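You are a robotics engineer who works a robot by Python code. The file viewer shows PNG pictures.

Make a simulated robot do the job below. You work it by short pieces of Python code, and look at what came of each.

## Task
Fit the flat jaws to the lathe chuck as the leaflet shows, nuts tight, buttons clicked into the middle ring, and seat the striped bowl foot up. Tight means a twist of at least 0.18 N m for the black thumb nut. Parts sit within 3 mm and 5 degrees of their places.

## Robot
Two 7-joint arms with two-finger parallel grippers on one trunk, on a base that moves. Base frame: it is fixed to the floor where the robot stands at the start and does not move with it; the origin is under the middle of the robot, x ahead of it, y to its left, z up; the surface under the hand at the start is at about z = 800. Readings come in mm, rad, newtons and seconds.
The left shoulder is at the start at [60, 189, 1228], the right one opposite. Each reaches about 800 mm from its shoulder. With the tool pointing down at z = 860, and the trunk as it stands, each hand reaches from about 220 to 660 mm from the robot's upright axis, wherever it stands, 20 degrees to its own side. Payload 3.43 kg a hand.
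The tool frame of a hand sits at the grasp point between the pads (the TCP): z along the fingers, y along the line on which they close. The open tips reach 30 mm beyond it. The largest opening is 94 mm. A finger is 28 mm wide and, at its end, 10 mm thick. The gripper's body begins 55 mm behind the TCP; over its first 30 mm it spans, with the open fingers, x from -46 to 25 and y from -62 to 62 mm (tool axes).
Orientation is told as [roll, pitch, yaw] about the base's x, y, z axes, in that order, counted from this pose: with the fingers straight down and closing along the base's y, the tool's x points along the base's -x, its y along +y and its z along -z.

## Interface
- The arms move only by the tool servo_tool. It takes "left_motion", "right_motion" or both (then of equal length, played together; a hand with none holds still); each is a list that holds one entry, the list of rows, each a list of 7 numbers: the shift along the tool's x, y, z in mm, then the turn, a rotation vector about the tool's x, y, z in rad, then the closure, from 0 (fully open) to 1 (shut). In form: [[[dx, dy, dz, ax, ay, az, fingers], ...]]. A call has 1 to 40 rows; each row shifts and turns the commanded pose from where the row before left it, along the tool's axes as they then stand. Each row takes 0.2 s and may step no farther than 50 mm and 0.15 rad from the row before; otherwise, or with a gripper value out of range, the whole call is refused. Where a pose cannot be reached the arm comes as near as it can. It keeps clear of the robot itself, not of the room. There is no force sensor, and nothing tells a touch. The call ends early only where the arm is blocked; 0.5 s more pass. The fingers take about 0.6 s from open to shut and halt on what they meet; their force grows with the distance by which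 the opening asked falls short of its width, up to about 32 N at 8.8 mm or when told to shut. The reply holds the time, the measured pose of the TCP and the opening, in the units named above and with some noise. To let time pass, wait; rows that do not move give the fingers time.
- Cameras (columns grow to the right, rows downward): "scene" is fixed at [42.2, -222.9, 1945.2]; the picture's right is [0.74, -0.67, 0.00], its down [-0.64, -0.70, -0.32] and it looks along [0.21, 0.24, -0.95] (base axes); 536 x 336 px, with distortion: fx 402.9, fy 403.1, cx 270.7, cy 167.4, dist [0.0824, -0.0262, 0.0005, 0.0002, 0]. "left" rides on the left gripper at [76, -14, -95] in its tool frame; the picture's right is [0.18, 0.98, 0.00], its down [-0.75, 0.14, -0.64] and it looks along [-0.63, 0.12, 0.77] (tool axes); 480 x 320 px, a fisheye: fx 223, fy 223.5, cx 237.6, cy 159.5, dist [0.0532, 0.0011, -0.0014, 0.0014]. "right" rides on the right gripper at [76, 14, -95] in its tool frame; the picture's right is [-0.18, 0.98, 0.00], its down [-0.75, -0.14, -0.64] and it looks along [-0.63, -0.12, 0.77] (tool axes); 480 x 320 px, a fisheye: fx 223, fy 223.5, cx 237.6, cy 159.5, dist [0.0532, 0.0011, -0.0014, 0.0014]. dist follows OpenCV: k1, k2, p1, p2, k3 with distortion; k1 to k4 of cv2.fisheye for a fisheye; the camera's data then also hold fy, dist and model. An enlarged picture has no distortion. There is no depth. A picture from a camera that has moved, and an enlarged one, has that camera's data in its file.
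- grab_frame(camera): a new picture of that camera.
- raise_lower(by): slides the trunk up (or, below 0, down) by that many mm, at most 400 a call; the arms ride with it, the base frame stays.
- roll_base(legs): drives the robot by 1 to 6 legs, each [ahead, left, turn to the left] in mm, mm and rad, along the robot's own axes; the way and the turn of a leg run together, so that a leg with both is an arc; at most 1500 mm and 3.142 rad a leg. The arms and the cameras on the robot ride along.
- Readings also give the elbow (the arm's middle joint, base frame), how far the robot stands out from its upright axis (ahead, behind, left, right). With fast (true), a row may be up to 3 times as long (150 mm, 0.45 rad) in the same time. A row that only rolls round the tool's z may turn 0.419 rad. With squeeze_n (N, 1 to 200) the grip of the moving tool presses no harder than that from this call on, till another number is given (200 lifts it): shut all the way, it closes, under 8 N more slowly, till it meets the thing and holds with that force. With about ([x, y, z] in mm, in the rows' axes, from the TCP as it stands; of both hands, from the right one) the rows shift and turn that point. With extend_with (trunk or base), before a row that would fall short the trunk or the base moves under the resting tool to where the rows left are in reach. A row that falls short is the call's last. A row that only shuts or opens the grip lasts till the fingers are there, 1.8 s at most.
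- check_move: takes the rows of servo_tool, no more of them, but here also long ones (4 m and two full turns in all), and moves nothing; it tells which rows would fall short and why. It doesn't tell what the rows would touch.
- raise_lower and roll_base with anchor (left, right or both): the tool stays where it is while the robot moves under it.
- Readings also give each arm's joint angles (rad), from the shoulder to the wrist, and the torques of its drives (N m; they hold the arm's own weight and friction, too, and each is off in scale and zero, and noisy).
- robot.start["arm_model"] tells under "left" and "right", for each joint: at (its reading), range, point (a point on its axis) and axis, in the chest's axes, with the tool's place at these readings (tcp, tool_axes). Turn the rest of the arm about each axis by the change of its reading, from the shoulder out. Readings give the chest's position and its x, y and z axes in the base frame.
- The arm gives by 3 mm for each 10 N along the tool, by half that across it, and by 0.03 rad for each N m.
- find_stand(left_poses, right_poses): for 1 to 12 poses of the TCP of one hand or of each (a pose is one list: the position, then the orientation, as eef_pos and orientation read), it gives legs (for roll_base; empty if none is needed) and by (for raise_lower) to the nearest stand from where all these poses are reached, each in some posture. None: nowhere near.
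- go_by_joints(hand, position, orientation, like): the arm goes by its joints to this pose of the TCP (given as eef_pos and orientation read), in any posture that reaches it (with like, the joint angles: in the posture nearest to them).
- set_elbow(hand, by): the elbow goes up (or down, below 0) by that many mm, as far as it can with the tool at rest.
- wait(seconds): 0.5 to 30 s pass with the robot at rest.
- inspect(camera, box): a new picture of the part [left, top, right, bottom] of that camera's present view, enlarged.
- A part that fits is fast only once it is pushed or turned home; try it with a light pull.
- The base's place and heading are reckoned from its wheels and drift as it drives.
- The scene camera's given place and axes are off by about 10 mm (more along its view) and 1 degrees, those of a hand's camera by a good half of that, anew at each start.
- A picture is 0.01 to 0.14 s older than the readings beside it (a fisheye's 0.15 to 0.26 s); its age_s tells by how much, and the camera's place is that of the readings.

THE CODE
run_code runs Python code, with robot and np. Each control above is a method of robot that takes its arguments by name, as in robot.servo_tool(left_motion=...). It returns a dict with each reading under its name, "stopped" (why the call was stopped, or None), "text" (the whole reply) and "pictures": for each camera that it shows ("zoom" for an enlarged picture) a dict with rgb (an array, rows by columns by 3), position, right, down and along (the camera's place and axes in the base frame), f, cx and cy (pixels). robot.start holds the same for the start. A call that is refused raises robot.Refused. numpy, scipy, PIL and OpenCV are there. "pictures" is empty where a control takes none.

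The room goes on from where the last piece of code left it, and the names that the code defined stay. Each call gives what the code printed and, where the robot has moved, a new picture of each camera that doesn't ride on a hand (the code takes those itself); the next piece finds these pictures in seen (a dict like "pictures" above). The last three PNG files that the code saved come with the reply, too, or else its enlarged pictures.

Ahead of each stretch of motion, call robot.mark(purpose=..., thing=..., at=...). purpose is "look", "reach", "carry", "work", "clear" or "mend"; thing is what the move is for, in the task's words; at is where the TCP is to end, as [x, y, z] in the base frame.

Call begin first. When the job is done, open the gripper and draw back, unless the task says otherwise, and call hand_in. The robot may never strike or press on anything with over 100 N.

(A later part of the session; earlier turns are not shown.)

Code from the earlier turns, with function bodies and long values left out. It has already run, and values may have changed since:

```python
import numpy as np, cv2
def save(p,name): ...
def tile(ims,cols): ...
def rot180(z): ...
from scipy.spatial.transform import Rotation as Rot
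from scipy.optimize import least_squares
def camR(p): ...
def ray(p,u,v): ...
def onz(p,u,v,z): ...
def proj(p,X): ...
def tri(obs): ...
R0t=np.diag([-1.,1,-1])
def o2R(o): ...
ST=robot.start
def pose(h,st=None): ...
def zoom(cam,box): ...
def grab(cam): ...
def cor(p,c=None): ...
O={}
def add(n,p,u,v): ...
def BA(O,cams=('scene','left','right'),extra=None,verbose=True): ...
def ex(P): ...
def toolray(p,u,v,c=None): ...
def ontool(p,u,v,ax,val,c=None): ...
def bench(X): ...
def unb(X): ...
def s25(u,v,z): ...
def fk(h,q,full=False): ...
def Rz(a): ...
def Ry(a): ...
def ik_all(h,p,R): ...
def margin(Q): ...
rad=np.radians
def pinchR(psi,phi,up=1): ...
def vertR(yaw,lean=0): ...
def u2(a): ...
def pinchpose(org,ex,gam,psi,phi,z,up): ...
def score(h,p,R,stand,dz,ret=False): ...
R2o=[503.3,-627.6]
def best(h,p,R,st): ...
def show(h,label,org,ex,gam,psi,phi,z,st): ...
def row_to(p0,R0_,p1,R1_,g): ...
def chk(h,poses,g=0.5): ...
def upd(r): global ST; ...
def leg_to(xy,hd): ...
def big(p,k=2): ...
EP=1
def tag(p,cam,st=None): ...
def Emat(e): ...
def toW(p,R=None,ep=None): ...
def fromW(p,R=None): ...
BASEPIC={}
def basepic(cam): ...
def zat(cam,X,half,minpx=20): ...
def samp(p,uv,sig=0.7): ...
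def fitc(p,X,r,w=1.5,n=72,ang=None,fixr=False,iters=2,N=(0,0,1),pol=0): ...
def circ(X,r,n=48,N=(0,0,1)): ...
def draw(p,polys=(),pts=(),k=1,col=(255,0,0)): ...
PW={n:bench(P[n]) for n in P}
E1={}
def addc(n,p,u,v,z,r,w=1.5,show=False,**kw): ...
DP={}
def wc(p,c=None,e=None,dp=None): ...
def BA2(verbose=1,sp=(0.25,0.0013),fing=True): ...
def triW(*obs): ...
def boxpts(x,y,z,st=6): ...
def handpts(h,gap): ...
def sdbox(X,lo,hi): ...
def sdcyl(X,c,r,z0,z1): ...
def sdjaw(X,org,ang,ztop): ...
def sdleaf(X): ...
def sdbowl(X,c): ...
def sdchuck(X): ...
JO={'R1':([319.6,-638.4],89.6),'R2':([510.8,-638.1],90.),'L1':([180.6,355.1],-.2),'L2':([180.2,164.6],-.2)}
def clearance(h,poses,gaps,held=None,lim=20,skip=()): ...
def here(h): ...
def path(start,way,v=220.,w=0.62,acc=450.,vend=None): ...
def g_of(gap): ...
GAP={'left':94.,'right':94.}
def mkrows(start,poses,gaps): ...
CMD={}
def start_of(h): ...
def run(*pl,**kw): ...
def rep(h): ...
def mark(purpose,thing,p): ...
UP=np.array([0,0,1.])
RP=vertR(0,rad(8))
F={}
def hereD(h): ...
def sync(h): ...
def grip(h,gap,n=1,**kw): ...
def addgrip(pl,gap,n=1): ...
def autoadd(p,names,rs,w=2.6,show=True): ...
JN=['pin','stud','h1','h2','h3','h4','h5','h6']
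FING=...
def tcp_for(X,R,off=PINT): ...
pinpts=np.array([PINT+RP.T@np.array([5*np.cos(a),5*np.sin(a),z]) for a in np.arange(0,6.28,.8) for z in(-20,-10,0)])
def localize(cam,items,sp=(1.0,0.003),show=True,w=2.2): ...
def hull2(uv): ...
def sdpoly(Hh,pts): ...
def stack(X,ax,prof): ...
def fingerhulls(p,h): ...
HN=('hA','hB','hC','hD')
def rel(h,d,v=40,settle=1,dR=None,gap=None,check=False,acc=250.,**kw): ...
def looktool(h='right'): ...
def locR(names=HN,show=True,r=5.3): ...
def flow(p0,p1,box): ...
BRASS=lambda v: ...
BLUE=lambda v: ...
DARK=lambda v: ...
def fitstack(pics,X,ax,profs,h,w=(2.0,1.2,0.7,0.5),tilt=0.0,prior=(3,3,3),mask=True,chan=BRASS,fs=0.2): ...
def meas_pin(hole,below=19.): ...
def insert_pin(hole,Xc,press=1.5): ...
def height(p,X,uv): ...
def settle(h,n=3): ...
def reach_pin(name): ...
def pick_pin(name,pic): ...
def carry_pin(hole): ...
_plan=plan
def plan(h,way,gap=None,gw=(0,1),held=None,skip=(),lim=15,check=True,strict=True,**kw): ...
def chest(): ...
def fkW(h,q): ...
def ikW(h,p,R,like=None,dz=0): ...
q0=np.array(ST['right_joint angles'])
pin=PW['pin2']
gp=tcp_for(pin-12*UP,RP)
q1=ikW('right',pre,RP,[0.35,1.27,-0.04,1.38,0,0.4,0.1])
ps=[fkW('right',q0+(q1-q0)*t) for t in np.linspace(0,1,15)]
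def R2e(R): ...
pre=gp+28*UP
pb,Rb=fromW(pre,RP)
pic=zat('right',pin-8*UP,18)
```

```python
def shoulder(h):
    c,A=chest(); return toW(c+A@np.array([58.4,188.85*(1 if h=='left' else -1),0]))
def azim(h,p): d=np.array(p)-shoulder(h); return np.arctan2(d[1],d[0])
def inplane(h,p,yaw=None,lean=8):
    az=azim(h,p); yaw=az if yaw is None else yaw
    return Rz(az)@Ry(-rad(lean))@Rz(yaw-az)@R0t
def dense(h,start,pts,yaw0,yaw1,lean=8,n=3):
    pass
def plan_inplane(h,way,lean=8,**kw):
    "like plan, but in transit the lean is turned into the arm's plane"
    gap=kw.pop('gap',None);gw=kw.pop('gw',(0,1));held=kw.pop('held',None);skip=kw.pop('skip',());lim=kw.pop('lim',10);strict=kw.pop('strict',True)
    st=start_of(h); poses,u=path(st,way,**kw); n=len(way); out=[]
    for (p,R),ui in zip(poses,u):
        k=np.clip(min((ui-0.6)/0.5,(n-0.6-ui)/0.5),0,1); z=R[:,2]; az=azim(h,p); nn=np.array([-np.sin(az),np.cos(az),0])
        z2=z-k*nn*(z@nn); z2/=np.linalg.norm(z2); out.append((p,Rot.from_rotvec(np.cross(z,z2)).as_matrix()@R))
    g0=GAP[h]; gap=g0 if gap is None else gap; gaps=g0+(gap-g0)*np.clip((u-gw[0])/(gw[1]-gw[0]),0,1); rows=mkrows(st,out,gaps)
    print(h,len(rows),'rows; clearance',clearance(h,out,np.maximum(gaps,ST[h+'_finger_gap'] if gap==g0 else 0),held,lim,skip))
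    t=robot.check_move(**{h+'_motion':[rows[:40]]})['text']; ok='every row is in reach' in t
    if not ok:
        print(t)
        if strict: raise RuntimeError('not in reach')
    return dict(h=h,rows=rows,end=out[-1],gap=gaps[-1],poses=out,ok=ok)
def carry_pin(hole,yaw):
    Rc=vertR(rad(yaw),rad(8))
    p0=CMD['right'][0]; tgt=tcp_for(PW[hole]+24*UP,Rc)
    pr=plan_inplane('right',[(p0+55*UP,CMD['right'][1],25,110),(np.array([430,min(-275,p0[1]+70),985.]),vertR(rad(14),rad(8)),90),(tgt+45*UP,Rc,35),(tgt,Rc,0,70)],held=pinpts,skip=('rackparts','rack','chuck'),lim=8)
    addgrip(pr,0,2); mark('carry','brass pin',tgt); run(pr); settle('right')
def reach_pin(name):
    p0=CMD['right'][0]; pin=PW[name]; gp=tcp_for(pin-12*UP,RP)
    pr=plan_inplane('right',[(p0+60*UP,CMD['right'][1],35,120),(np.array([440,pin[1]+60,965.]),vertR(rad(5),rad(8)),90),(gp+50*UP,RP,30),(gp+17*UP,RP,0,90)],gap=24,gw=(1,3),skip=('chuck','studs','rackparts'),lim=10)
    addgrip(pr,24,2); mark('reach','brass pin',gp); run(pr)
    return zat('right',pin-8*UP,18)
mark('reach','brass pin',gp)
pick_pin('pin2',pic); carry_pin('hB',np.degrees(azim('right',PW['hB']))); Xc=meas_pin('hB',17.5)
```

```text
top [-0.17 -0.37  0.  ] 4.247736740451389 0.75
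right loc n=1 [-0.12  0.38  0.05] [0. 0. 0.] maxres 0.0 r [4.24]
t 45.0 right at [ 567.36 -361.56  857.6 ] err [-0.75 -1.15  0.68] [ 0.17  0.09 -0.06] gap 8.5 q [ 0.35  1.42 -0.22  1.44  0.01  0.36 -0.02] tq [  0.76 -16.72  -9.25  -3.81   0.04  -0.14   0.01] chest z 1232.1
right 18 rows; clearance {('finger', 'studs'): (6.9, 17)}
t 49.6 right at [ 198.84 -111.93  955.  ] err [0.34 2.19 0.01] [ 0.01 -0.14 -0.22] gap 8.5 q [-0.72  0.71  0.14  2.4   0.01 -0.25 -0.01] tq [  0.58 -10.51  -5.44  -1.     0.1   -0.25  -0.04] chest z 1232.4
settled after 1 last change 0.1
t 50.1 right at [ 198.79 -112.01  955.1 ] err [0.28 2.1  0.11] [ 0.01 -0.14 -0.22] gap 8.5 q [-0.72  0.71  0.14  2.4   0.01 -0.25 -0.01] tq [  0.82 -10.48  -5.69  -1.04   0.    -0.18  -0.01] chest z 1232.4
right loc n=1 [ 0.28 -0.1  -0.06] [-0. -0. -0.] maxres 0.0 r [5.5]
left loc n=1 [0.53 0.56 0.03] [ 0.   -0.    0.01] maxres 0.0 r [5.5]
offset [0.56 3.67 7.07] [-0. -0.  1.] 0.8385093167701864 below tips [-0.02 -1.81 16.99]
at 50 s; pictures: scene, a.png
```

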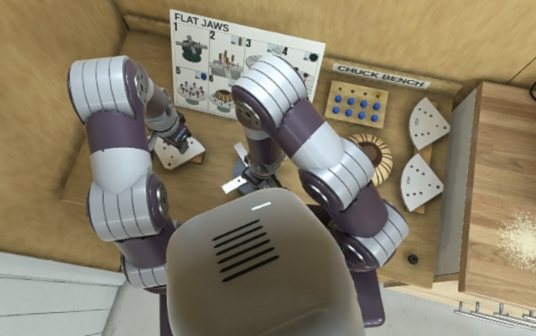

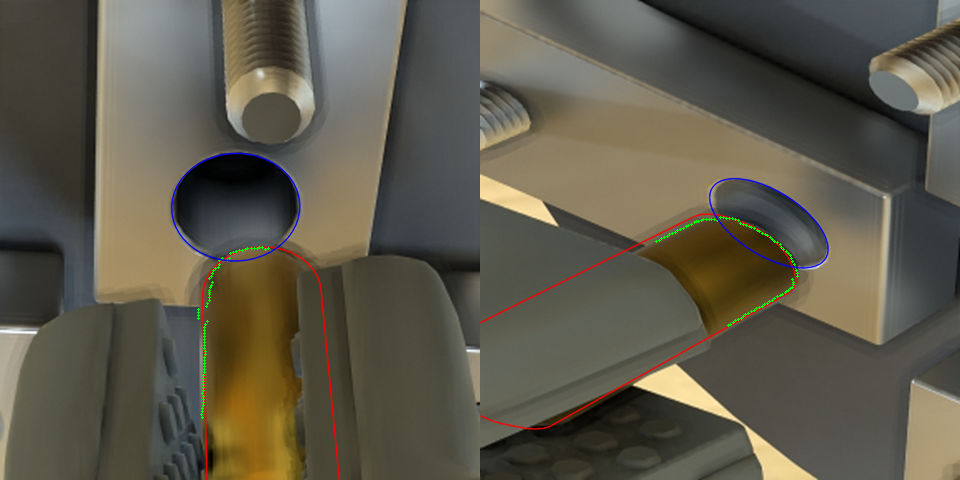

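```python
PINP=[[(0,3.9),(1,4.72),(29,4.72),(30,3.9)]]
Xc=meas_pin('hB',17.)
d=PW['hB']-Xc
run(rel('right',[d[0],d[1],d[2]+2.5],v=25,settle=1)); Xc=meas_pin('hB',17.)
```

```text
right loc n=1 [ 0.28 -0.1  -0.06] [-0. -0. -0.] maxres 0.0 r [5.5]
left loc n=1 [0.54 0.57 0.03] [ 0.   -0.    0.01] maxres 0.0 r [5.5]
offset [0.88 3.55 6.73] [-0. -0.  1.] 0.8164556962025317 below tips [-0.34 -1.69 17.33]
t 50.9 right at [ 198.91 -119.09  950.7 ] err [ 1.28 -1.42 -0.07] [ 0.01 -0.14 -0.22] gap 8.5 q [-0.7   0.72  0.16  2.4   0.01 -0.28 -0.01] tq [  0.03 -10.58  -5.29  -0.35   0.14  -0.16  -0.05] chest z 1232.4
right loc n=1 [-0.19  1.09  0.78] [ 0.  0. -0.] maxres 0.1 r [5.5]
left loc n=1 [0.47 0.46 0.06] [ 0.   -0.    0.01] maxres 0.0 r [5.5]
offset [ 0.89 -2.13  2.21] [-0. -0.  1.] 0.8288770053475936 below tips [ 0.08 -1.84 18.28]
at 51 s; pictures: scene, a.png
```

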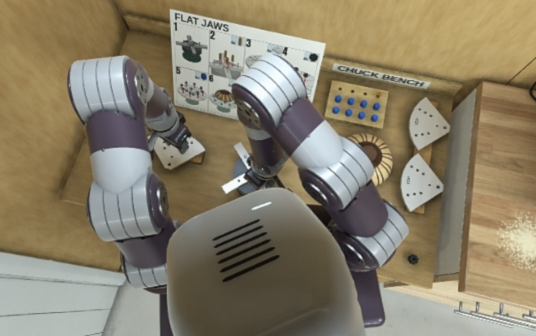

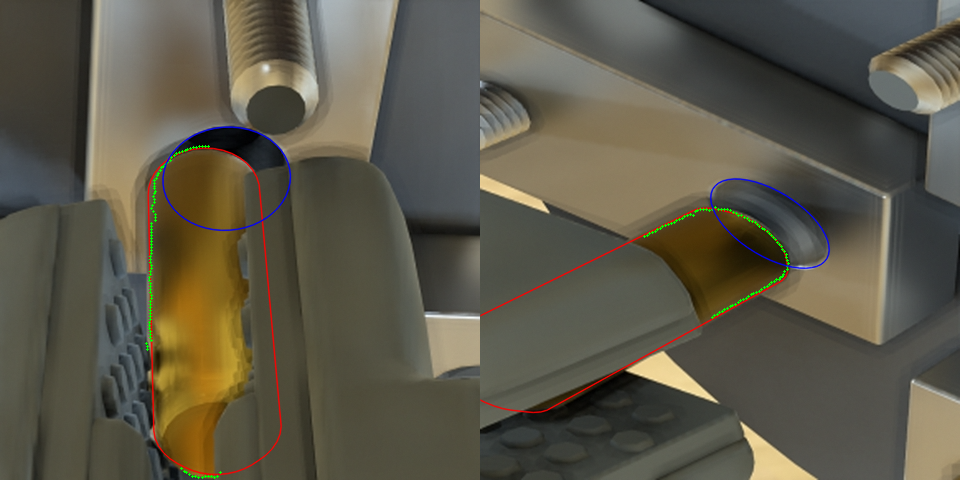

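```python
settle('right',1); Xc=meas_pin('hB',18.)
```

```text
settled after 1 last change 0.2
t 51.4 right at [ 198.89 -118.95  950.9 ] err [ 1.26 -1.28  0.13] [ 0.01 -0.14 -0.22] gap 8.5 q [-0.7   0.72  0.16  2.4   0.01 -0.28 -0.01] tq [  0.4  -10.48  -5.56  -0.57   0.02  -0.17   0.02] chest z 1232.4
right loc n=1 [-0.16  0.16  0.12] [0. 0. 0.] maxres 0.0 r [5.5]
left loc n=1 [0.52 0.46 0.1 ] [ 0.   -0.    0.01] maxres 0.0 r [5.5]
offset [ 0.58 -2.66  1.58] [-0. -0.  1.] 0.903954802259887 below tips [-0.15 -1.95 18.45]
at 51 s; pictures: scene, a.png
```

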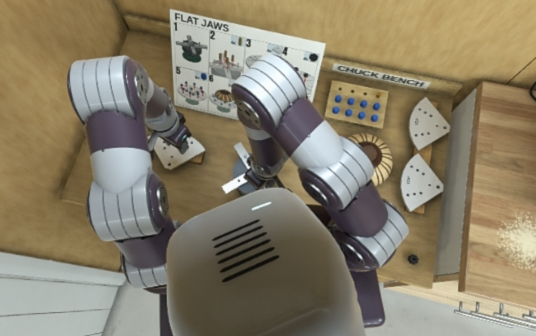

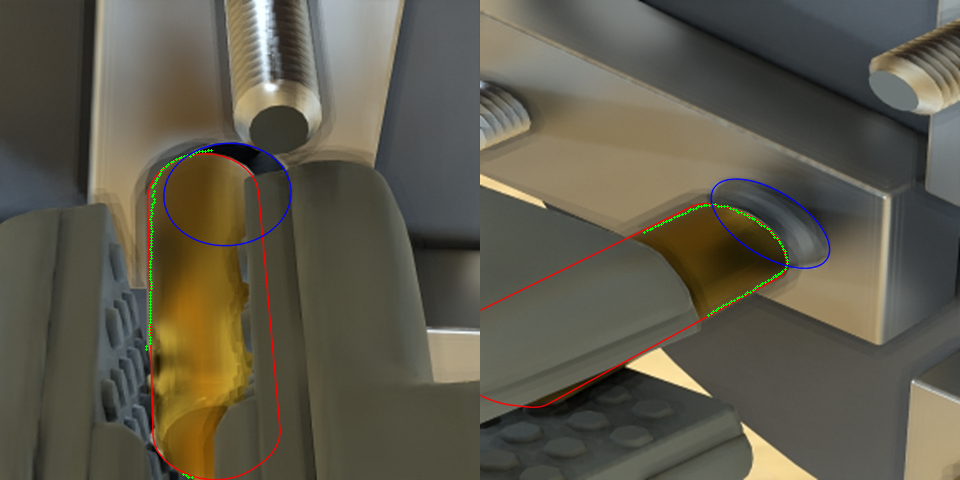

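```python
def nudge(h,d,n=3,settle=3,dR=None):
    p,R=start_of(h); d=np.array(d,float); rv=np.zeros(3) if dR is None else np.array(dR)
    poses=[(p+d*(i+1)/n,Rot.from_rotvec(rv*(i+1)/n).as_matrix()@R) for i in range(n)]
    pl=dict(h=h,rows=mkrows((p,R),poses,GAP[h]),end=poses[-1],gap=GAP[h]); addgrip(pl,GAP[h],settle); b=here(h)[0]; run(pl); print('asked',d,'moved',here(h)[0]-b)
nudge('right',[-0.2,0.9,0.0],n=2,settle=2); Xc=meas_pin('hB',18.)
```

```text
t 52.3 right at [ 197.94 -116.31  950.3 ] err [ 0.51  0.45 -0.47] [ 0.01 -0.14 -0.22] gap 8.5 q [-0.71  0.72  0.16  2.4   0.01 -0.28 -0.01] tq [  0.59 -10.44  -5.82  -0.8    0.01  -0.14  -0.02] chest z 1232.4
asked [-0.2  0.9  0. ] moved [-0.95  2.64 -0.6 ]
right loc n=1 [-0.64  0.29  0.21] [0. 0. 0.] maxres 0.1 r [5.5]
left loc n=1 [0.56 0.52 0.08] [ 0.   -0.    0.01] maxres 0.0 r [5.5]
offset [ 0.38 -2.12  1.69] [-0. -0.  1.] 0.9924242424242424 below tips [-1.21  0.53 17.83]
at 52 s; pictures: scene, a.png
```

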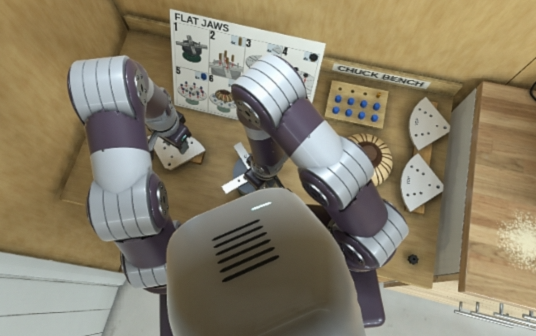

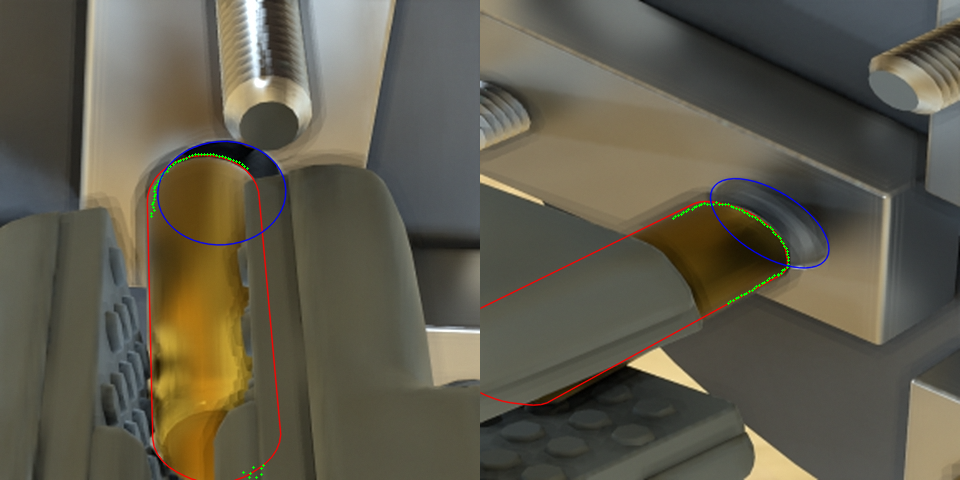

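```python
def camtool(h):
    sg=1 if h=='right' else -1
    al=np.array([-76,-14*sg,95.]); al/=np.linalg.norm(al); rt=np.cross([0,0,1.],al); rt=rt/np.linalg.norm(rt); rt*=np.sign(rt[1]); return np.array([rt,np.cross(al,rt),al]).T,np.array([76,14*sg,-95.])
print(camtool('right')[0].T,camtool('left')[0].T)
def picpose(p):
    Rc,tc=camtool(p['cam']); U,_,Vt=np.linalg.svd(camR(p)@Rc.T); R=U@Vt; return p['position']-R@tc,R
for k,p in BASEPIC.items():
    a,R=picpose(p); print(k,'pic',toW(a,ep=p['ep']),'pic-reading (tool axes)',p['tR'].T@(a-p['tp']),np.degrees(Rot.from_matrix(p['tR'].T@R).as_rotvec()),'dp',DP.get(k,np.zeros(6))[:3])
```

```text
[[-0.18  0.98 -0.  ]
 [-0.76 -0.14 -0.63]
 [-0.62 -0.11  0.78]] [[ 0.18  0.98 -0.  ]
 [-0.76  0.14 -0.63]
 [-0.62  0.11  0.78]]
('right', 3.0) pic [ 288.45 -245.6   999.51] pic-reading (tool axes) [-3.26  0.03  0.39] [ 0.29 -0.71  0.09] dp [-0.61 -0.54  0.65]
('left', 3.0) pic [ 260.81   64.43 1080.13] pic-reading (tool axes) [-0.14  2.52 -0.34] [-0.1  -0.72 -0.24] dp [ 0.78 -0.9   0.15]
('right', 5.9) pic [ 574.35 -278.51  887.96] pic-reading (tool axes) [-0.62  0.36  0.22] [ 0.14 -0.94  0.26] dp [ 0.18  0.01 -0.13]
('left', 12.6) pic [227.37 115.34 991.12] pic-reading (tool axes) [-0.64 -0.67 -1.43] [-0.16 -0.94 -0.27] dp [ 0.33  0.83 -0.28]
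('right', 16.9) pic [234.32 -77.7  957.71] pic-reading (tool axes) [-0.53  0.48 -0.34] [ 0.17 -0.8   0.2 ] dp [0.08 1.48 0.43]
('left', 16.9) pic [226.17 116.21 991.24] pic-reading (tool axes) [-0.65  1.21 -1.04] [-0.13 -0.63 -0.23] dp [0.33 0.28 0.21]
('right', 18.1) pic [235.67 -76.54 940.55] pic-reading (tool axes) [-2.37  1.12 -2.33] [ 0.22 -0.81  0.29] dp [-0.34 -0.22  0.27]
('left', 18.1) pic [226.23 116.3  991.24] pic-reading (tool axes) [-0.74  1.19 -1.14] [-0.13 -0.62 -0.24] dp [0. 0. 0.]
('right', 18.9) pic [234.55 -77.17 937.22] pic-reading (tool axes) [-1.95 -0.13 -1.85] [-0.07 -0.82  0.33] dp [ 0.15  0.82 -2.  ]
('left', 18.9) pic [225.51 115.49 992.19] pic-reading (tool axes) [ 0.53  1.15 -1.79] [-0.06 -0.75 -0.3 ] dp [0. 0. 0.]
('left', 19.8) pic [225.59 116.97 991.73] pic-reading (tool axes) [-0.26  0.99 -1.13] [-0.11 -0.7  -0.3 ] dp [0. 0. 0.]
('right', 19.8) pic [233.31 -76.85 936.71] pic-reading (tool axes) [0.18 0.68 0.07] [ 0.2  -0.85  0.16] dp [0. 0. 0.]
('left', 21.1) pic [224.42 116.17 992.35] pic-reading (tool axes) [ 1.76  0.36 -1.45] [-0.19 -0.77 -0.23] dp [0. 0. 0.]
('right', 21.1) pic [236.22 -75.35 933.29] pic-reading (tool axes) [-2.78 -0.26 -0.68] [ 0.04 -0.77  0.16] dp [0. 0. 0.]
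('left', 22.2) pic [224.99 116.41 991.99] pic-reading (tool axes) [ 0.93  0.27 -1.19] [-0.08 -0.67 -0.17] dp [0. 0. 0.]
('right', 26.9) pic [ 569.26 -323.85  879.13] pic-reading (tool axes) [-1.49 -0.94 -1.94] [ 0.24 -0.64  0.09] dp [-1.48  0.73 -0.63]
('left', 26.9) pic [225.94 116.35 993.01] pic-reading (tool axes) [-0.63  1.4  -1.91] [-0.09 -0.65 -0.29] dp [0. 0. 0.]
('right', 32.3) pic [ 233.21 -113.17  961.26] pic-reading (tool axes) [-1.08  0.43 -0.31] [ 0.25 -0.84  0.33] dp [-0.53  0.42  0.16]
('left', 32.3) pic [226.87 116.17 991.78] pic-reading (tool axes) [-1.31  1.   -1.78] [-0.07 -0.74 -0.25] dp [-0.47  0.01 -0.53]
('right', 33.0) pic [ 236.75 -112.76  951.78] pic-reading (tool axes) [-2.    0.83 -0.91] [ 0.28 -0.86  0.32] dp [0.23 0.33 0.28]
('left', 33.0) pic [226.88 116.18 991.89] pic-reading (tool axes) [-1.32  1.01 -1.89] [-0.07 -0.74 -0.25] dp [-0.5   0.24 -0.78]
('right', 34.0) pic [ 235.74 -112.6   940.14] pic-reading (tool axes) [-0.94  1.18 -0.71] [ 0.14 -0.89  0.35] dp [0. 0. 0.]
('left', 34.0) pic [224.86 116.45 992.36] pic-reading (tool axes) [ 0.81  1.23 -2.16] [-0.12 -0.71 -0.16] dp [0. 0. 0.]
('right', 34.9) pic [ 236.99 -113.66  939.5 ] pic-reading (tool axes) [-1.34 -0.23 -2.13] [ 0.02 -0.74  0.11] dp [0. 0. 0.]
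('right', 43.4) pic [ 568.12 -359.58  885.37] pic-reading (tool axes) [-0.72  1.24 -0.78] [ 0.23 -0.69  0.09] dp [-0.12  0.38  0.05]
('right', 50.1) pic [ 198.89 -110.23  956.63] pic-reading (tool axes) [-1.79  0.79 -1.29] [ 0.12 -0.8  -0.02] dp [ 0.28 -0.1  -0.06]
('left', 50.1) pic [225.44 115.77 990.74] pic-reading (tool axes) [ 0.12  0.81 -0.24] [-0.14 -0.77 -0.34] dp [0.54 0.57 0.03]
('right', 50.9) pic [ 198.39 -117.34  951.77] pic-reading (tool axes) [-1.39  1.32 -0.88] [ 0.15 -0.89  0.09] dp [-0.19  1.09  0.78]
('left', 50.9) pic [225.52 115.71 990.74] pic-reading (tool axes) [ 0.13  0.82 -0.34] [-0.14 -0.77 -0.33] dp [0.47 0.46 0.06]
('right', 51.4) pic [ 198.4  -117.22  951.87] pic-reading (tool axes) [-1.37  1.28 -0.79] [ 0.17 -0.89  0.11] dp [-0.16  0.16  0.12]
('left', 51.4) pic [225.44 115.77 990.74] pic-reading (tool axes) [ 0.13  0.82 -0.24] [-0.15 -0.77 -0.34] dp [0.52 0.46 0.1 ]
('right', 52.3) pic [ 198.91 -116.57  951.39] pic-reading (tool axes) [-0.41 -0.98 -1.04] [ 0.16 -0.84  0.08] dp [-0.64  0.29  0.21]
('left', 52.3) pic [225.43 115.77 990.74] pic-reading (tool axes) [ 0.13  0.81 -0.34] [-0.14 -0.77 -0.33] dp [0.56 0.52 0.08]
at 52 s; pictures: none, as the robot has not moved
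```

```python
RCAM={}
for h in('left','right'):
    ps_=[p for k,p in BASEPIC.items() if k[0]==h]
    RCAM[h]=Rot.from_matrix([p['tR'].T@camR(p) for p in ps_]).mean().as_matrix(); tc=np.mean([p['tR'].T@(p['position']-p['tp']) for p in ps_],0); print(h,RCAM[h].T.round(4).tolist(),tc,len(ps_))
Mm=np.diag([1,-1,1.]); Rl=Mm@RCAM['left']@np.diag([-1,1,1.]); Rm=Rot.from_matrix([Rl,RCAM['right']]).mean().as_matrix(); RCAM={'right':Rm,'left':Mm@Rm@np.diag([-1,1,1.])}
def camtool(h): return RCAM[h],np.array([76,14*(1 if h=='right' else -1),-95.])
def tag(p,cam,st=None):
    p['cam']=cam; p['ep']=EP
    if cam!='scene': p['tp'],p['tR']=picpose(p); p['t']=(st or ST)['time_s']
    return p
seenp={id(p):p for n in O for p,_,_ in O[n]}; seenp.update({id(f[1]):f[1] for f in FING}); seenp.update({id(p):p for p in BASEPIC.values()})
for p in seenp.values():
    if p['cam']!='scene': p['tp'],p['tR']=picpose(p)
def hereP(h):
    b=basepic(h); return toW(b['tp'],b['tR'])
def hereD(h):
    b=basepic(h); p,R=b['tp'],b['tR']; dp=DP.get((h,ST['time_s']))
    if dp is not None: p=p+dp[:3]; R=Rot.from_rotvec(dp[3:]).as_matrix()@R
    return toW(p,R)
def rep(h):
    p,R=hereP(h); c=CMD.get(h,(p,R))
    print('t %.1f'%ST['time_s'],h,'at',p,'err',p-c[0],np.degrees(Rot.from_matrix(R@c[1].T).as_rotvec()),'gap',ST[h+'_finger_gap'],'q',np.array(ST[h+'_joint angles']),'tq',np.array(ST[h+'_joint torques']),'cz',ST['chest position'][2])
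def nudge(h,d,n=3,settle=3,dR=None):
    p,R=start_of(h); d=np.array(d,float); rv=np.zeros(3) if dR is None else np.array(dR)
    poses=[(p+d*(i+1)/n,Rot.from_rotvec(rv*(i+1)/n).as_matrix()@R) for i in range(n)]
    pl=dict(h=h,rows=mkrows((p,R),poses,GAP[h]),end=poses[-1],gap=GAP[h]); addgrip(pl,GAP[h],settle); b=hereP(h)[0]; run(pl); print('asked',d,'moved',hereP(h)[0]-b)
rep('right')
nudge('right',[-0.4,2.1,0.0],n=2,settle=2); Xc=meas_pin('hB',18.)
```

```text
left [[0.1857, 0.9826, 0.0003], [-0.7541, 0.1428, -0.641], [-0.6299, 0.1188, 0.7675]] [ 77.07 -13.62 -95.14] 16
right [[-0.1842, 0.9829, 0.0002], [-0.7535, -0.1411, -0.6421], [-0.6311, -0.1184, 0.7666]] [ 75.89  14.93 -94.78] 17
t 52.3 right at [ 197.94 -117.23  950.16] err [ 0.51 -0.46 -0.6 ] [ 0.05 -0.2  -0.08] gap 8.5 q [-0.71  0.72  0.16  2.4   0.01 -0.28 -0.01] tq [  0.59 -10.44  -5.82  -0.8    0.01  -0.14  -0.02] cz 1232.4
t 53.2 right at [ 198.43 -112.21  949.43] err [ 1.4   2.46 -1.33] [-0.03 -0.17 -0.12] gap 8.5 q [-0.71  0.72  0.15  2.39  0.01 -0.27 -0.01] tq [  0.5  -10.54  -5.5   -1.13   0.05  -0.2   -0.01] cz 1232.4
asked [-0.4  2.1  0. ] moved [ 0.49  5.02 -0.73]
right loc n=1 [ 0.24 -0.88 -0.62] [-0. -0. -0.] maxres 0.1 r [5.5]
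left loc n=1 [0.46 0.41 0.08] [ 0.   -0.    0.01] maxres 0.0 r [5.5]
offset [0.12 0.49 1.67] [-0.  0.  1.] 1.0 below tips [-0.41  0.54 16.15]
at 53 s; pictures: scene, a.png
```

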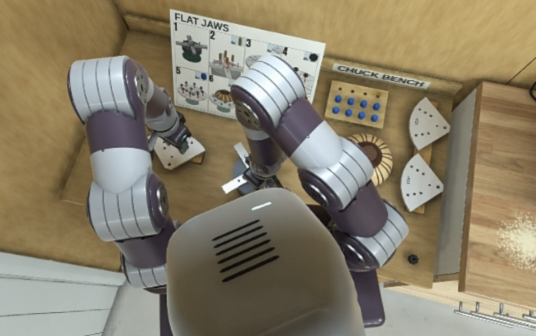

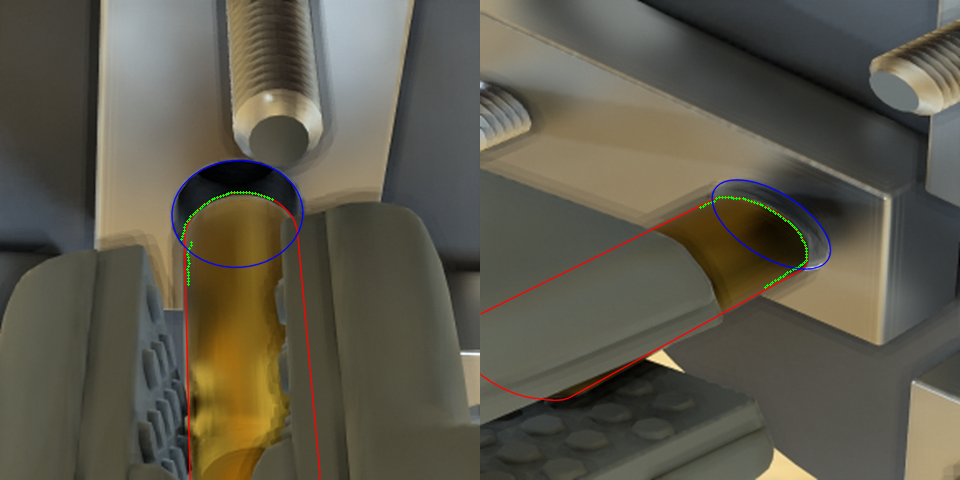

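```python
def hereP(h):
    b=basepic(h); p,R=pose(h); return toW((b['tp']+p)/2,b['tR'])
def insert_pin(hole,Xc,press=1.5):
    d=PW[hole]-Xc; p,R=start_of('right'); z0=hereP('right')[0][2]; t0=np.array(ST['right_joint torques'])
    a=p+np.r_[d[:2],min(0,d[2]+1.5)]
    pr=plan('right',[(a,R,1.0,25),(p+d-(10.5+press)*UP,R,0,25)],check=False,acc=200); addgrip(pr,0,1)
    mark('work','brass pin',p+d-10.5*UP); run(pr); dep=z0-hereP('right')[0][2]+d[2]; print('depth by readings',dep,'torque change',np.array(ST['right_joint torques'])-t0); return dep
dep=insert_pin('hB',Xc)
assert dep>8
mark('clear','brass pin',CMD['right'][0]+60*UP); grip('right',17,1)
ra=zat('right',PW['hB']+8*UP,17); save(draw(ra,[circ(PW['hB']+z*UP,r_) for z,r_ in((0,5.5),(18.3,4))],k=2),'a.png')
```

```text
t 54.3 right at [ 196.7  -114.48  937.39] err [-0.21  0.67  0.29] [-0.1  -0.19 -0.16] gap 8.5 q [-0.72  0.76  0.17  2.37  0.02 -0.3  -0.01] tq [  0.24 -11.18  -5.31  -0.69  -0.14  -0.34   0.06] cz 1232.4
depth by readings 10.611151172121254 torque change [-0.26 -0.64  0.19  0.44 -0.19 -0.14  0.07]
t 54.9 right at [ 197.34 -114.66  937.3 ] err [0.43 0.49 0.2 ] [-0.08 -0.2  -0.07] gap 16.7 q [-0.72  0.76  0.17  2.37  0.02 -0.3  -0.01] tq [  0.92 -10.93  -5.34  -0.5   -0.04  -0.11   0.02] cz 1232.4
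at 55 s; pictures: scene, a.png
```

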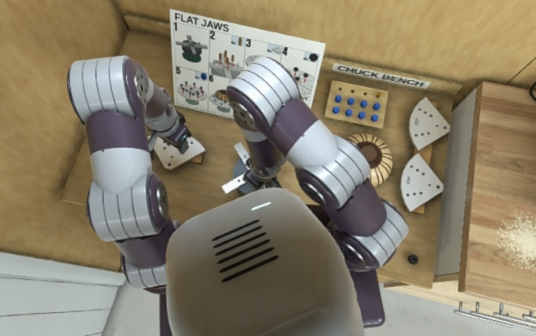

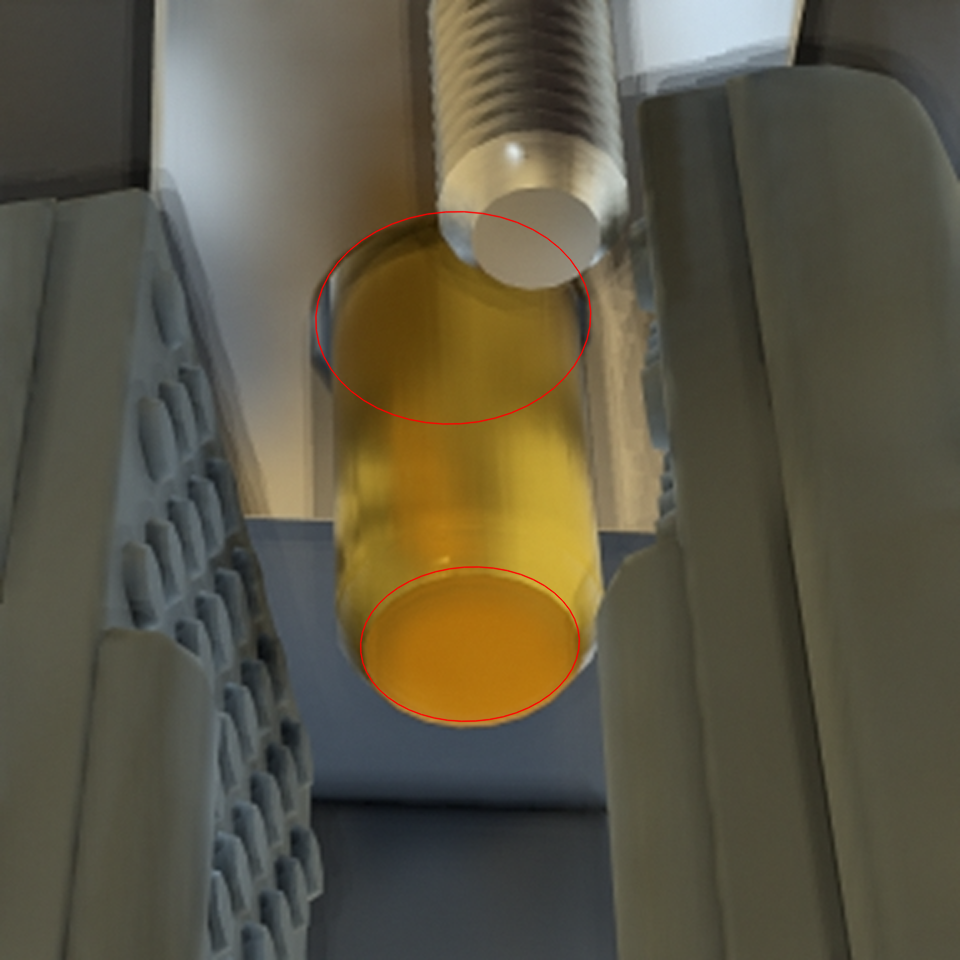

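```python
def usecmd(h,wz=1.0):
    "take the commanded pose as the hand's present pose (prior for localize)"
    b=basepic(h); p,R=fromW(*CMD[h]); return np.r_[p-b['tp'],0,0,0]
def localize(cam,items,sp=(1.0,0.003),show=True,w=2.2,prior=None):
    key=(cam,items[0][0]['t']); b=items[0][0]
    if prior is None:
        est=(b['tp']+pose(cam)[0])/2
        if cam in CMD and np.linalg.norm(fromW(CMD[cam][0])-est)<4: est=0.55*est+0.45*fromW(CMD[cam][0])
        prior=np.r_[est-b['tp'],0,0,0]
    DP[key]=prior.copy()
    for rnd in range(2):
        obs=[]
        for it in items:
            p,X,r_=it[:3]; kw=it[3] if len(it)>3 else {}
            uv=proj(wc(p),X)[0]
            if not(10<uv[0]<p['rgb'].shape[1]-10 and 10<uv[1]<p['rgb'].shape[0]-10): continue
            Xf,rr,rms,inl=fitc(p,X,r_,w if rnd==0 else 0.8,iters=3 if rnd==0 else 2,**kw)
            if inl>0.5 and abs(rr-r_)<0.4: obs.append((p,np.array(X,float),proj(wc(p),Xf)[0],rr))
        sg=np.r_[[sp[0]]*3,[sp[1]]*3]
        def res(x):
            r=[x]
            for p,X,uv,_ in obs:
                q=wc(p,dp=prior+x*sg); d=proj(q,X)[0]-uv; mm=np.linalg.norm(X-q['position'])/q['f']; r.append(d/np.hypot(0.5,0.07/mm))
            return np.concatenate(r)
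        s=least_squares(res,np.zeros(6),loss='soft_l1',f_scale=2); DP[key]=prior+s.x*sg
    if show: print(cam,'loc n=%d'%len(obs),(s.x*sg)[:3],np.degrees(DP[key][3:]),'maxres %.1f'%(np.abs(s.fun[6:]).max() if obs else -1),'r',np.round([o[3] for o in obs],2),'true-cmd',hereD(cam)[0]-CMD[cam][0] if cam in CMD else '')
    return obs
def sync(h): CMD[h]=(hereD(h)[0],CMD[h][1])
pic=reach_pin('pin3'); pick_pin('pin3',pic); carry_pin('hC',np.degrees(azim('right',PW['hC']))-4); Xc=meas_pin('hC',17.5)
```

```text
right 17 rows; clearance {}
t 59.4 right at [ 567.06 -398.58  874.73] err [-0.89  1.82  0.73] [-0.11 -0.09  0.09] gap 23.4 q [ 0.43  1.26 -0.02  1.36  0.03  0.39 -0.12] tq [  0.58 -16.77  -9.3   -3.95  -0.01  -0.15   0.01] cz 1229.7
top [-1.54  0.87  0.  ] 4.241785088606905 0.6388888888888888
right loc n=1 [ 0.24 -0.25  0.08] [-0. -0. -0.] maxres 0.0 r [4.24] true-cmd [-0.44  0.66  0.48]
t 60.9 right at [ 568.38 -399.95  855.85] err [ 0.43  0.45 -1.16] [-0.15  0.03  0.04] gap 8.6 q [ 0.43  1.31 -0.01  1.32  0.03  0.38 -0.12] tq [  0.58 -16.58  -9.11  -3.87   0.08  -0.18  -0.04] cz 1229.7
right 19 rows; clearance {('finger', 'studs'): (5.8, 18)}
t 65.8 right at [198.86 -77.95 956.15] err [ 0.23 -0.49  1.17] [-0.1  -0.02  0.04] gap 8.6 q [-0.78  0.63  0.29  2.19  0.1  -0.12 -0.02] tq [  0.53 -10.88  -6.39  -1.3    0.1   -0.16  -0.04] cz 1233.5
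settled after 1 last change 0.1
t 66.3 right at [198.95 -77.98 956.12] err [ 0.31 -0.51  1.15] [-0.13 -0.01  0.01] gap 8.6 q [-0.78  0.63  0.29  2.19  0.1  -0.12 -0.02] tq [  0.46 -11.06  -6.17  -1.48   0.05  -0.16   0.01] cz 1233.5
right loc n=1 [-0.08  0.44  0.31] [0. 0. 0.] maxres 0.0 r [5.5] true-cmd [0.37 0.12 0.94]
left loc n=1 [0.09 0.04 0.05] [-0. -0.  0.] maxres 0.0 r [5.5] true-cmd [-1.19  4.52  0.19]
offset [ 1.23 -0.06  8.64] [-0.  0.  1.] 0.944954128440367 below tips [-0.86  0.11 16.29]
at 66 s; pictures: scene, a.png
```

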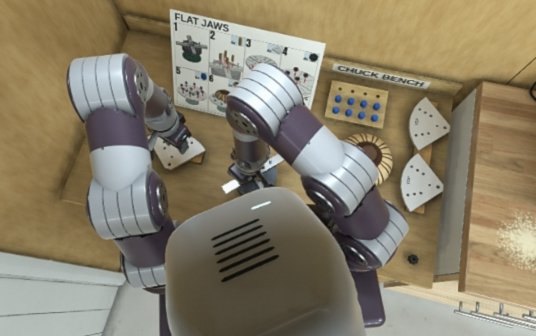

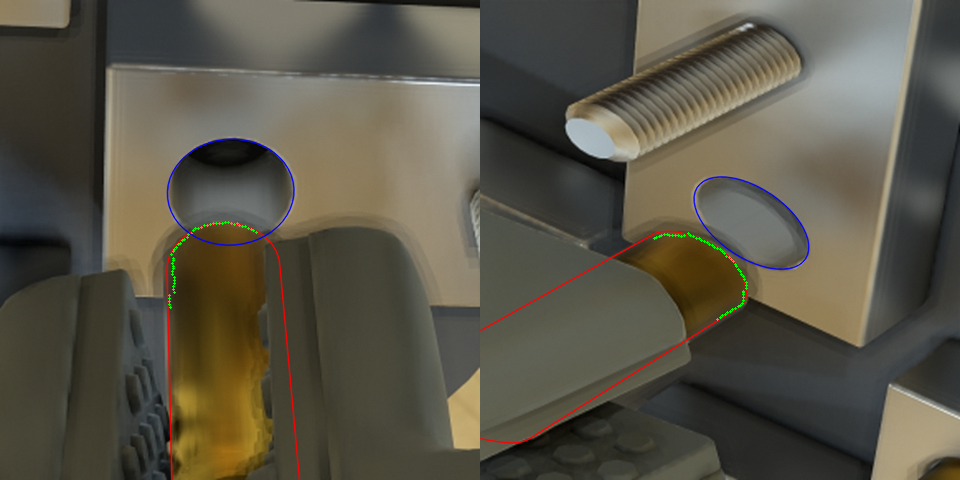

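```python
d=PW['hC']-Xc
nudge('right',[d[0],d[1],d[2]+2.5],n=2,settle=2); Xc=meas_pin('hC',16.5)
if np.linalg.norm((Xc-PW['hC'])[:2])<0.9:
    dep=insert_pin('hC',Xc); assert dep>8
    mark('clear','brass pin',CMD['right'][0]+60*UP); grip('right',16,1)
    ra=zat('right',PW['hC']+8*UP,17); save(draw(ra,[circ(PW['hC']+z*UP,r_) for z,r_ in((0,5.5),(18.3,4))],k=2),'b.png')
```

```text
t 67.2 right at [198.32 -78.29 948.11] err [ 0.91 -0.89 -0.74] [ 0.   -0.11  0.12] gap 8.6 q [-0.78  0.65  0.31  2.18  0.09 -0.14 -0.01] tq [  0.58 -11.36  -6.67  -1.45  -0.02  -0.14   0.01] cz 1233.5
asked [-1.23  0.06 -6.14] moved [-0.63 -0.32 -8.02]
right loc n=1 [-0.1  -0.57 -0.43] [-0.  0.  0.] maxres 0.1 r [5.5] true-cmd [ 0.09 -0.89 -0.84]
left loc n=1 [ 0.09  0.26 -0.11] [0. 0. 0.] maxres 0.0 r [5.5] true-cmd [-1.17  4.65  0.08]
offset [ 0.01 -0.84  0.15] [-0.  0.  1.] 1.0 below tips [-1.09  0.01 16.88]
t 68.3 right at [197.76 -76.73 936.66] err [ 0.36 -0.16 -0.03] [-0.27  0.06 -0.1 ] gap 8.6 q [-0.78  0.69  0.32  2.15  0.08 -0.16  0.01] tq [  0.87 -11.83  -7.88  -2.83  -0.02  -0.74   0.01] cz 1233.7
depth by readings 11.293379353856494 torque change [ 0.29 -0.47 -1.21 -1.38  0.   -0.6   0.  ]
t 69.0 right at [198.38 -74.91 935.62] err [ 0.98  1.66 -1.07] [-0.21 -0.18 -0.02] gap 15.7 q [-0.78  0.69  0.32  2.15  0.1  -0.16 -0.01] tq [  0.59 -11.52  -6.43  -0.85   0.02  -0.17   0.02] cz 1233.4
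at 69 s; pictures: scene, a.png, b.png
```

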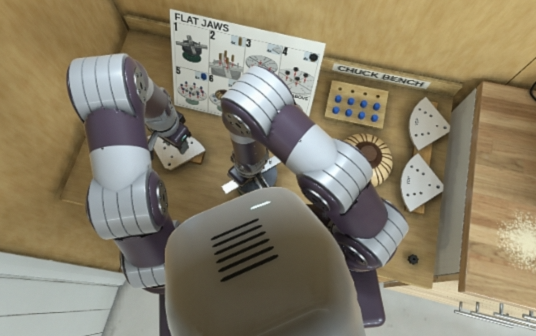

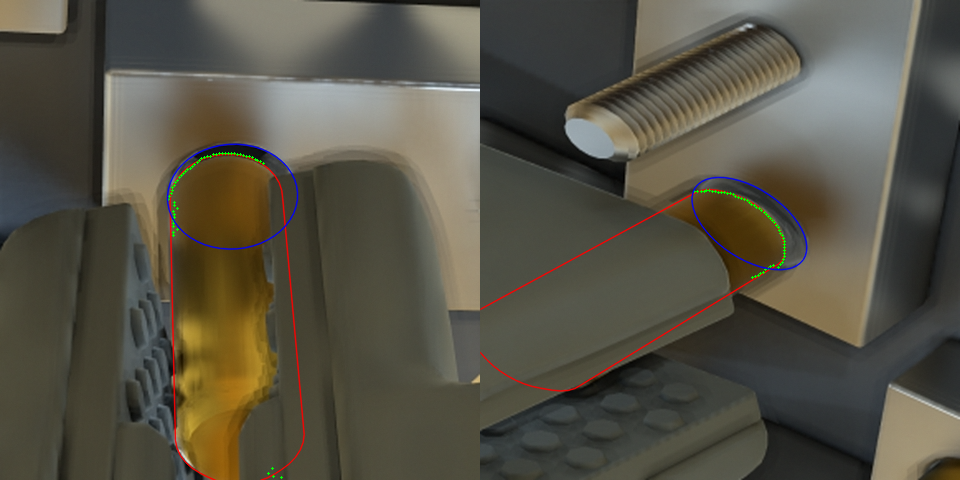

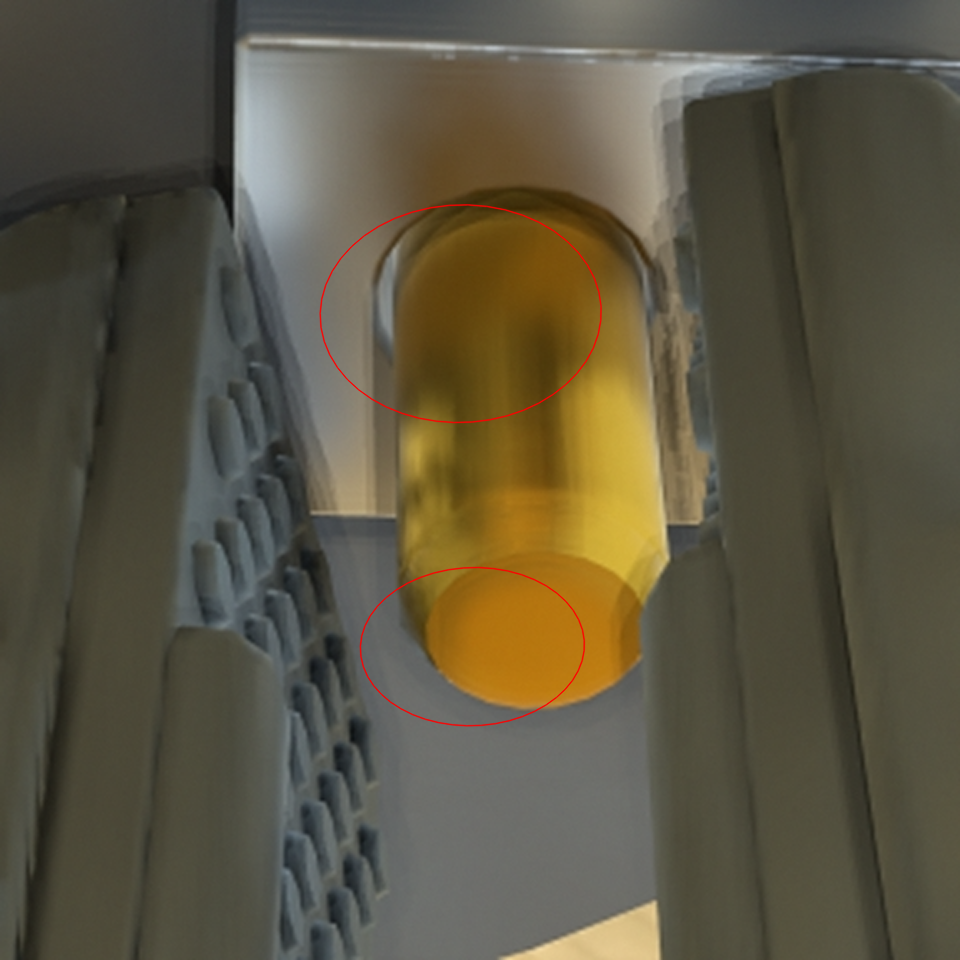

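```python
s=BA2(1,sp=(0.9,0.002))
JM={'pin':(26,0),'stud':(50,0)}
for i,(r_,a) in enumerate([(115,22.5),(96,22.5),(77,22.5),(115,-22.5),(96,-22.5),(77,-22.5)]): JM['h%d'%(i+1)]=(r_*np.cos(rad(a)),r_*np.sin(rad(a)))
for j in('R1','R2','L1','L2'):
    sg=1 if j[0]=='R' else -1; ns=[n for n in JN if j+n in PW and len(O[j+n])>1]; M=np.array([[JM[n][0],sg*JM[n][1]] for n in ns]); Y=np.array([PW[j+n][:2] for n in ns])
    f=lambda x:(x[3]*M@Rz(x[2])[:2,:2].T+x[:2]-Y).ravel()
    s_=least_squares(f,[*JO[j][0],rad(JO[j][1]),1.]); print(j,s_.x[:2],np.degrees(s_.x[2]),'scale %.4f'%s_.x[3],np.abs(s_.fun).max(),PW[j+'pin'][2]); JO[j]=(s_.x[:2],np.degrees(s_.x[2]))
CH=np.mean([PW[n][:2] for n in HN],0); print(CH,[ (n,np.linalg.norm(PW[n][:2]-CH).round(2),np.degrees(np.arctan2(*(PW[n][:2]-CH)[::-1])).round(2),PW[n][2].round(1)) for n in HN+('tA','tB','tD')])
for n in('R1c1','R1c2','batt_top','batt_top2','batt_bot','nut3','bowltop'): print(n,PW[n],(PW[n]-np.r_[JO['R1'][0],0])@Rz(rad(JO['R1'][1])))
cl=wc(E1['ljaw']); 
for uv in[(857,34),(916,80),(918,468),(840,478),(760,473),(687,457),(619,428),(557,381)]:
    X=(onz(cl,uv[0]-480,uv[1],PW['L2pin'][2])-np.r_[JO['L2'][0],0])@Rz(rad(JO['L2'][1])); print(uv,X,np.hypot(*X[:2]),np.degrees(np.arctan2(X[1],X[0])))
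print('battL',[(onz(wc(E1['sL2']),u,v,PW['L2pin'][2]-10)) for u,v in[(0,0)]])
save(tile([E1['sL2'],F['lL2']],2),'a.png')
```

```text
scene [-1.34  3.77 12.61] [-0.71  0.16  0.39] +- [2.21 2.53 2.45] [0.11 0.11 0.14]
left [ 2.17  1.09 -6.47] [-0.25  0.13 -0.1 ] +- [0.91 0.78 1.24] [0.08 0.1  0.13]
right [ 0.27 -0.69 10.22] [-0.57  0.09  0.38] +- [0.82 0.61 1.2 ] [0.1  0.09 0.14]
{1: array([ 0.51,  0.94, -0.35])} cost 108.7 295
R2c1 [ 417.81 -540.47  829.93] [3.3 0.6 1.2]
R1 [ 317.61 -633.25] 89.7971029826791 scale 0.9977 0.20153141592470547 830.028977102764
R2 [ 507.07 -633.45] 89.8654539444618 scale 0.9961 0.14482832832129588 830.0108373721276
L1 [181.74 354.23] -0.2702200668470301 scale 0.9964 0.026662494019888072 829.9959647623282
L2 [180.86 164.92] -0.27146497939533804 scale 0.9964 0.04508541060334892 829.9961509417114
[219.43 -91.71] [('hA', np.float64(25.92), np.float64(-45.3), np.float64(899.6)), ('hB', np.float64(25.88), np.float64(-135.33), np.float64(899.7)), ('hC', np.float64(25.91), np.float64(134.78), np.float64(899.6)), ('hD', np.float64(25.91), np.float64(44.69), np.float64(899.6)), ('tA', np.float64(49.97), np.float64(-45.37), np.float64(922.7)), ('tB', np.float64(49.98), np.float64(-136.32), np.float64(922.7)), ('tD', np.float64(49.96), np.float64(44.62), np.float64(922.9))]
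R1c1 [ 228.28 -539.83  829.95] [ 93.1   89.65 829.95]
R1c2 [ 407.9  -540.23  830.  ] [ 93.33 -89.96 830.  ]
batt_top [ 233.73 -530.41  820.51] [102.54  84.24 820.51]
batt_top2 [ 233.63 -579.45  819.59] [ 53.5   84.17 819.59]
batt_bot [ 233.69 -532.12  799.42] [100.83  84.27 799.42]
nut3 [ 235.57 -459.61  820.93] [173.34  82.65 820.93]
bowltop [ 357.29 -391.68  870.49] [241.7  -38.83 870.49]
(857, 34) [ 11.94 -11.92 830.  ] 16.870113852702595 -44.961818453119626
(916, 80) [ 12.12   8.57 830.  ] 14.848642803924848 35.25891475936079
(918, 468) [ 93.25  89.65 830.  ] 129.35258121271204 43.871729627629264
(840, 478) [108.33  70.84 830.  ] 129.4322032921766 33.18164846292265
(760, 473) [119.77  47.78 830.  ] 128.95151043617471 21.748924245689125
(687, 457) [127.    24.39 830.  ] 129.32162751080406 10.873161527171453
(619, 428) [129.76   0.19 830.  ] 129.7627406500323 0.08321942648038827
(557, 381) [126.75 -24.92 830.  ] 129.1773617582216 -11.123078448540717
battL [array([303.85, 300.22, 820.  ])]
at 69 s; pictures: a.png
```

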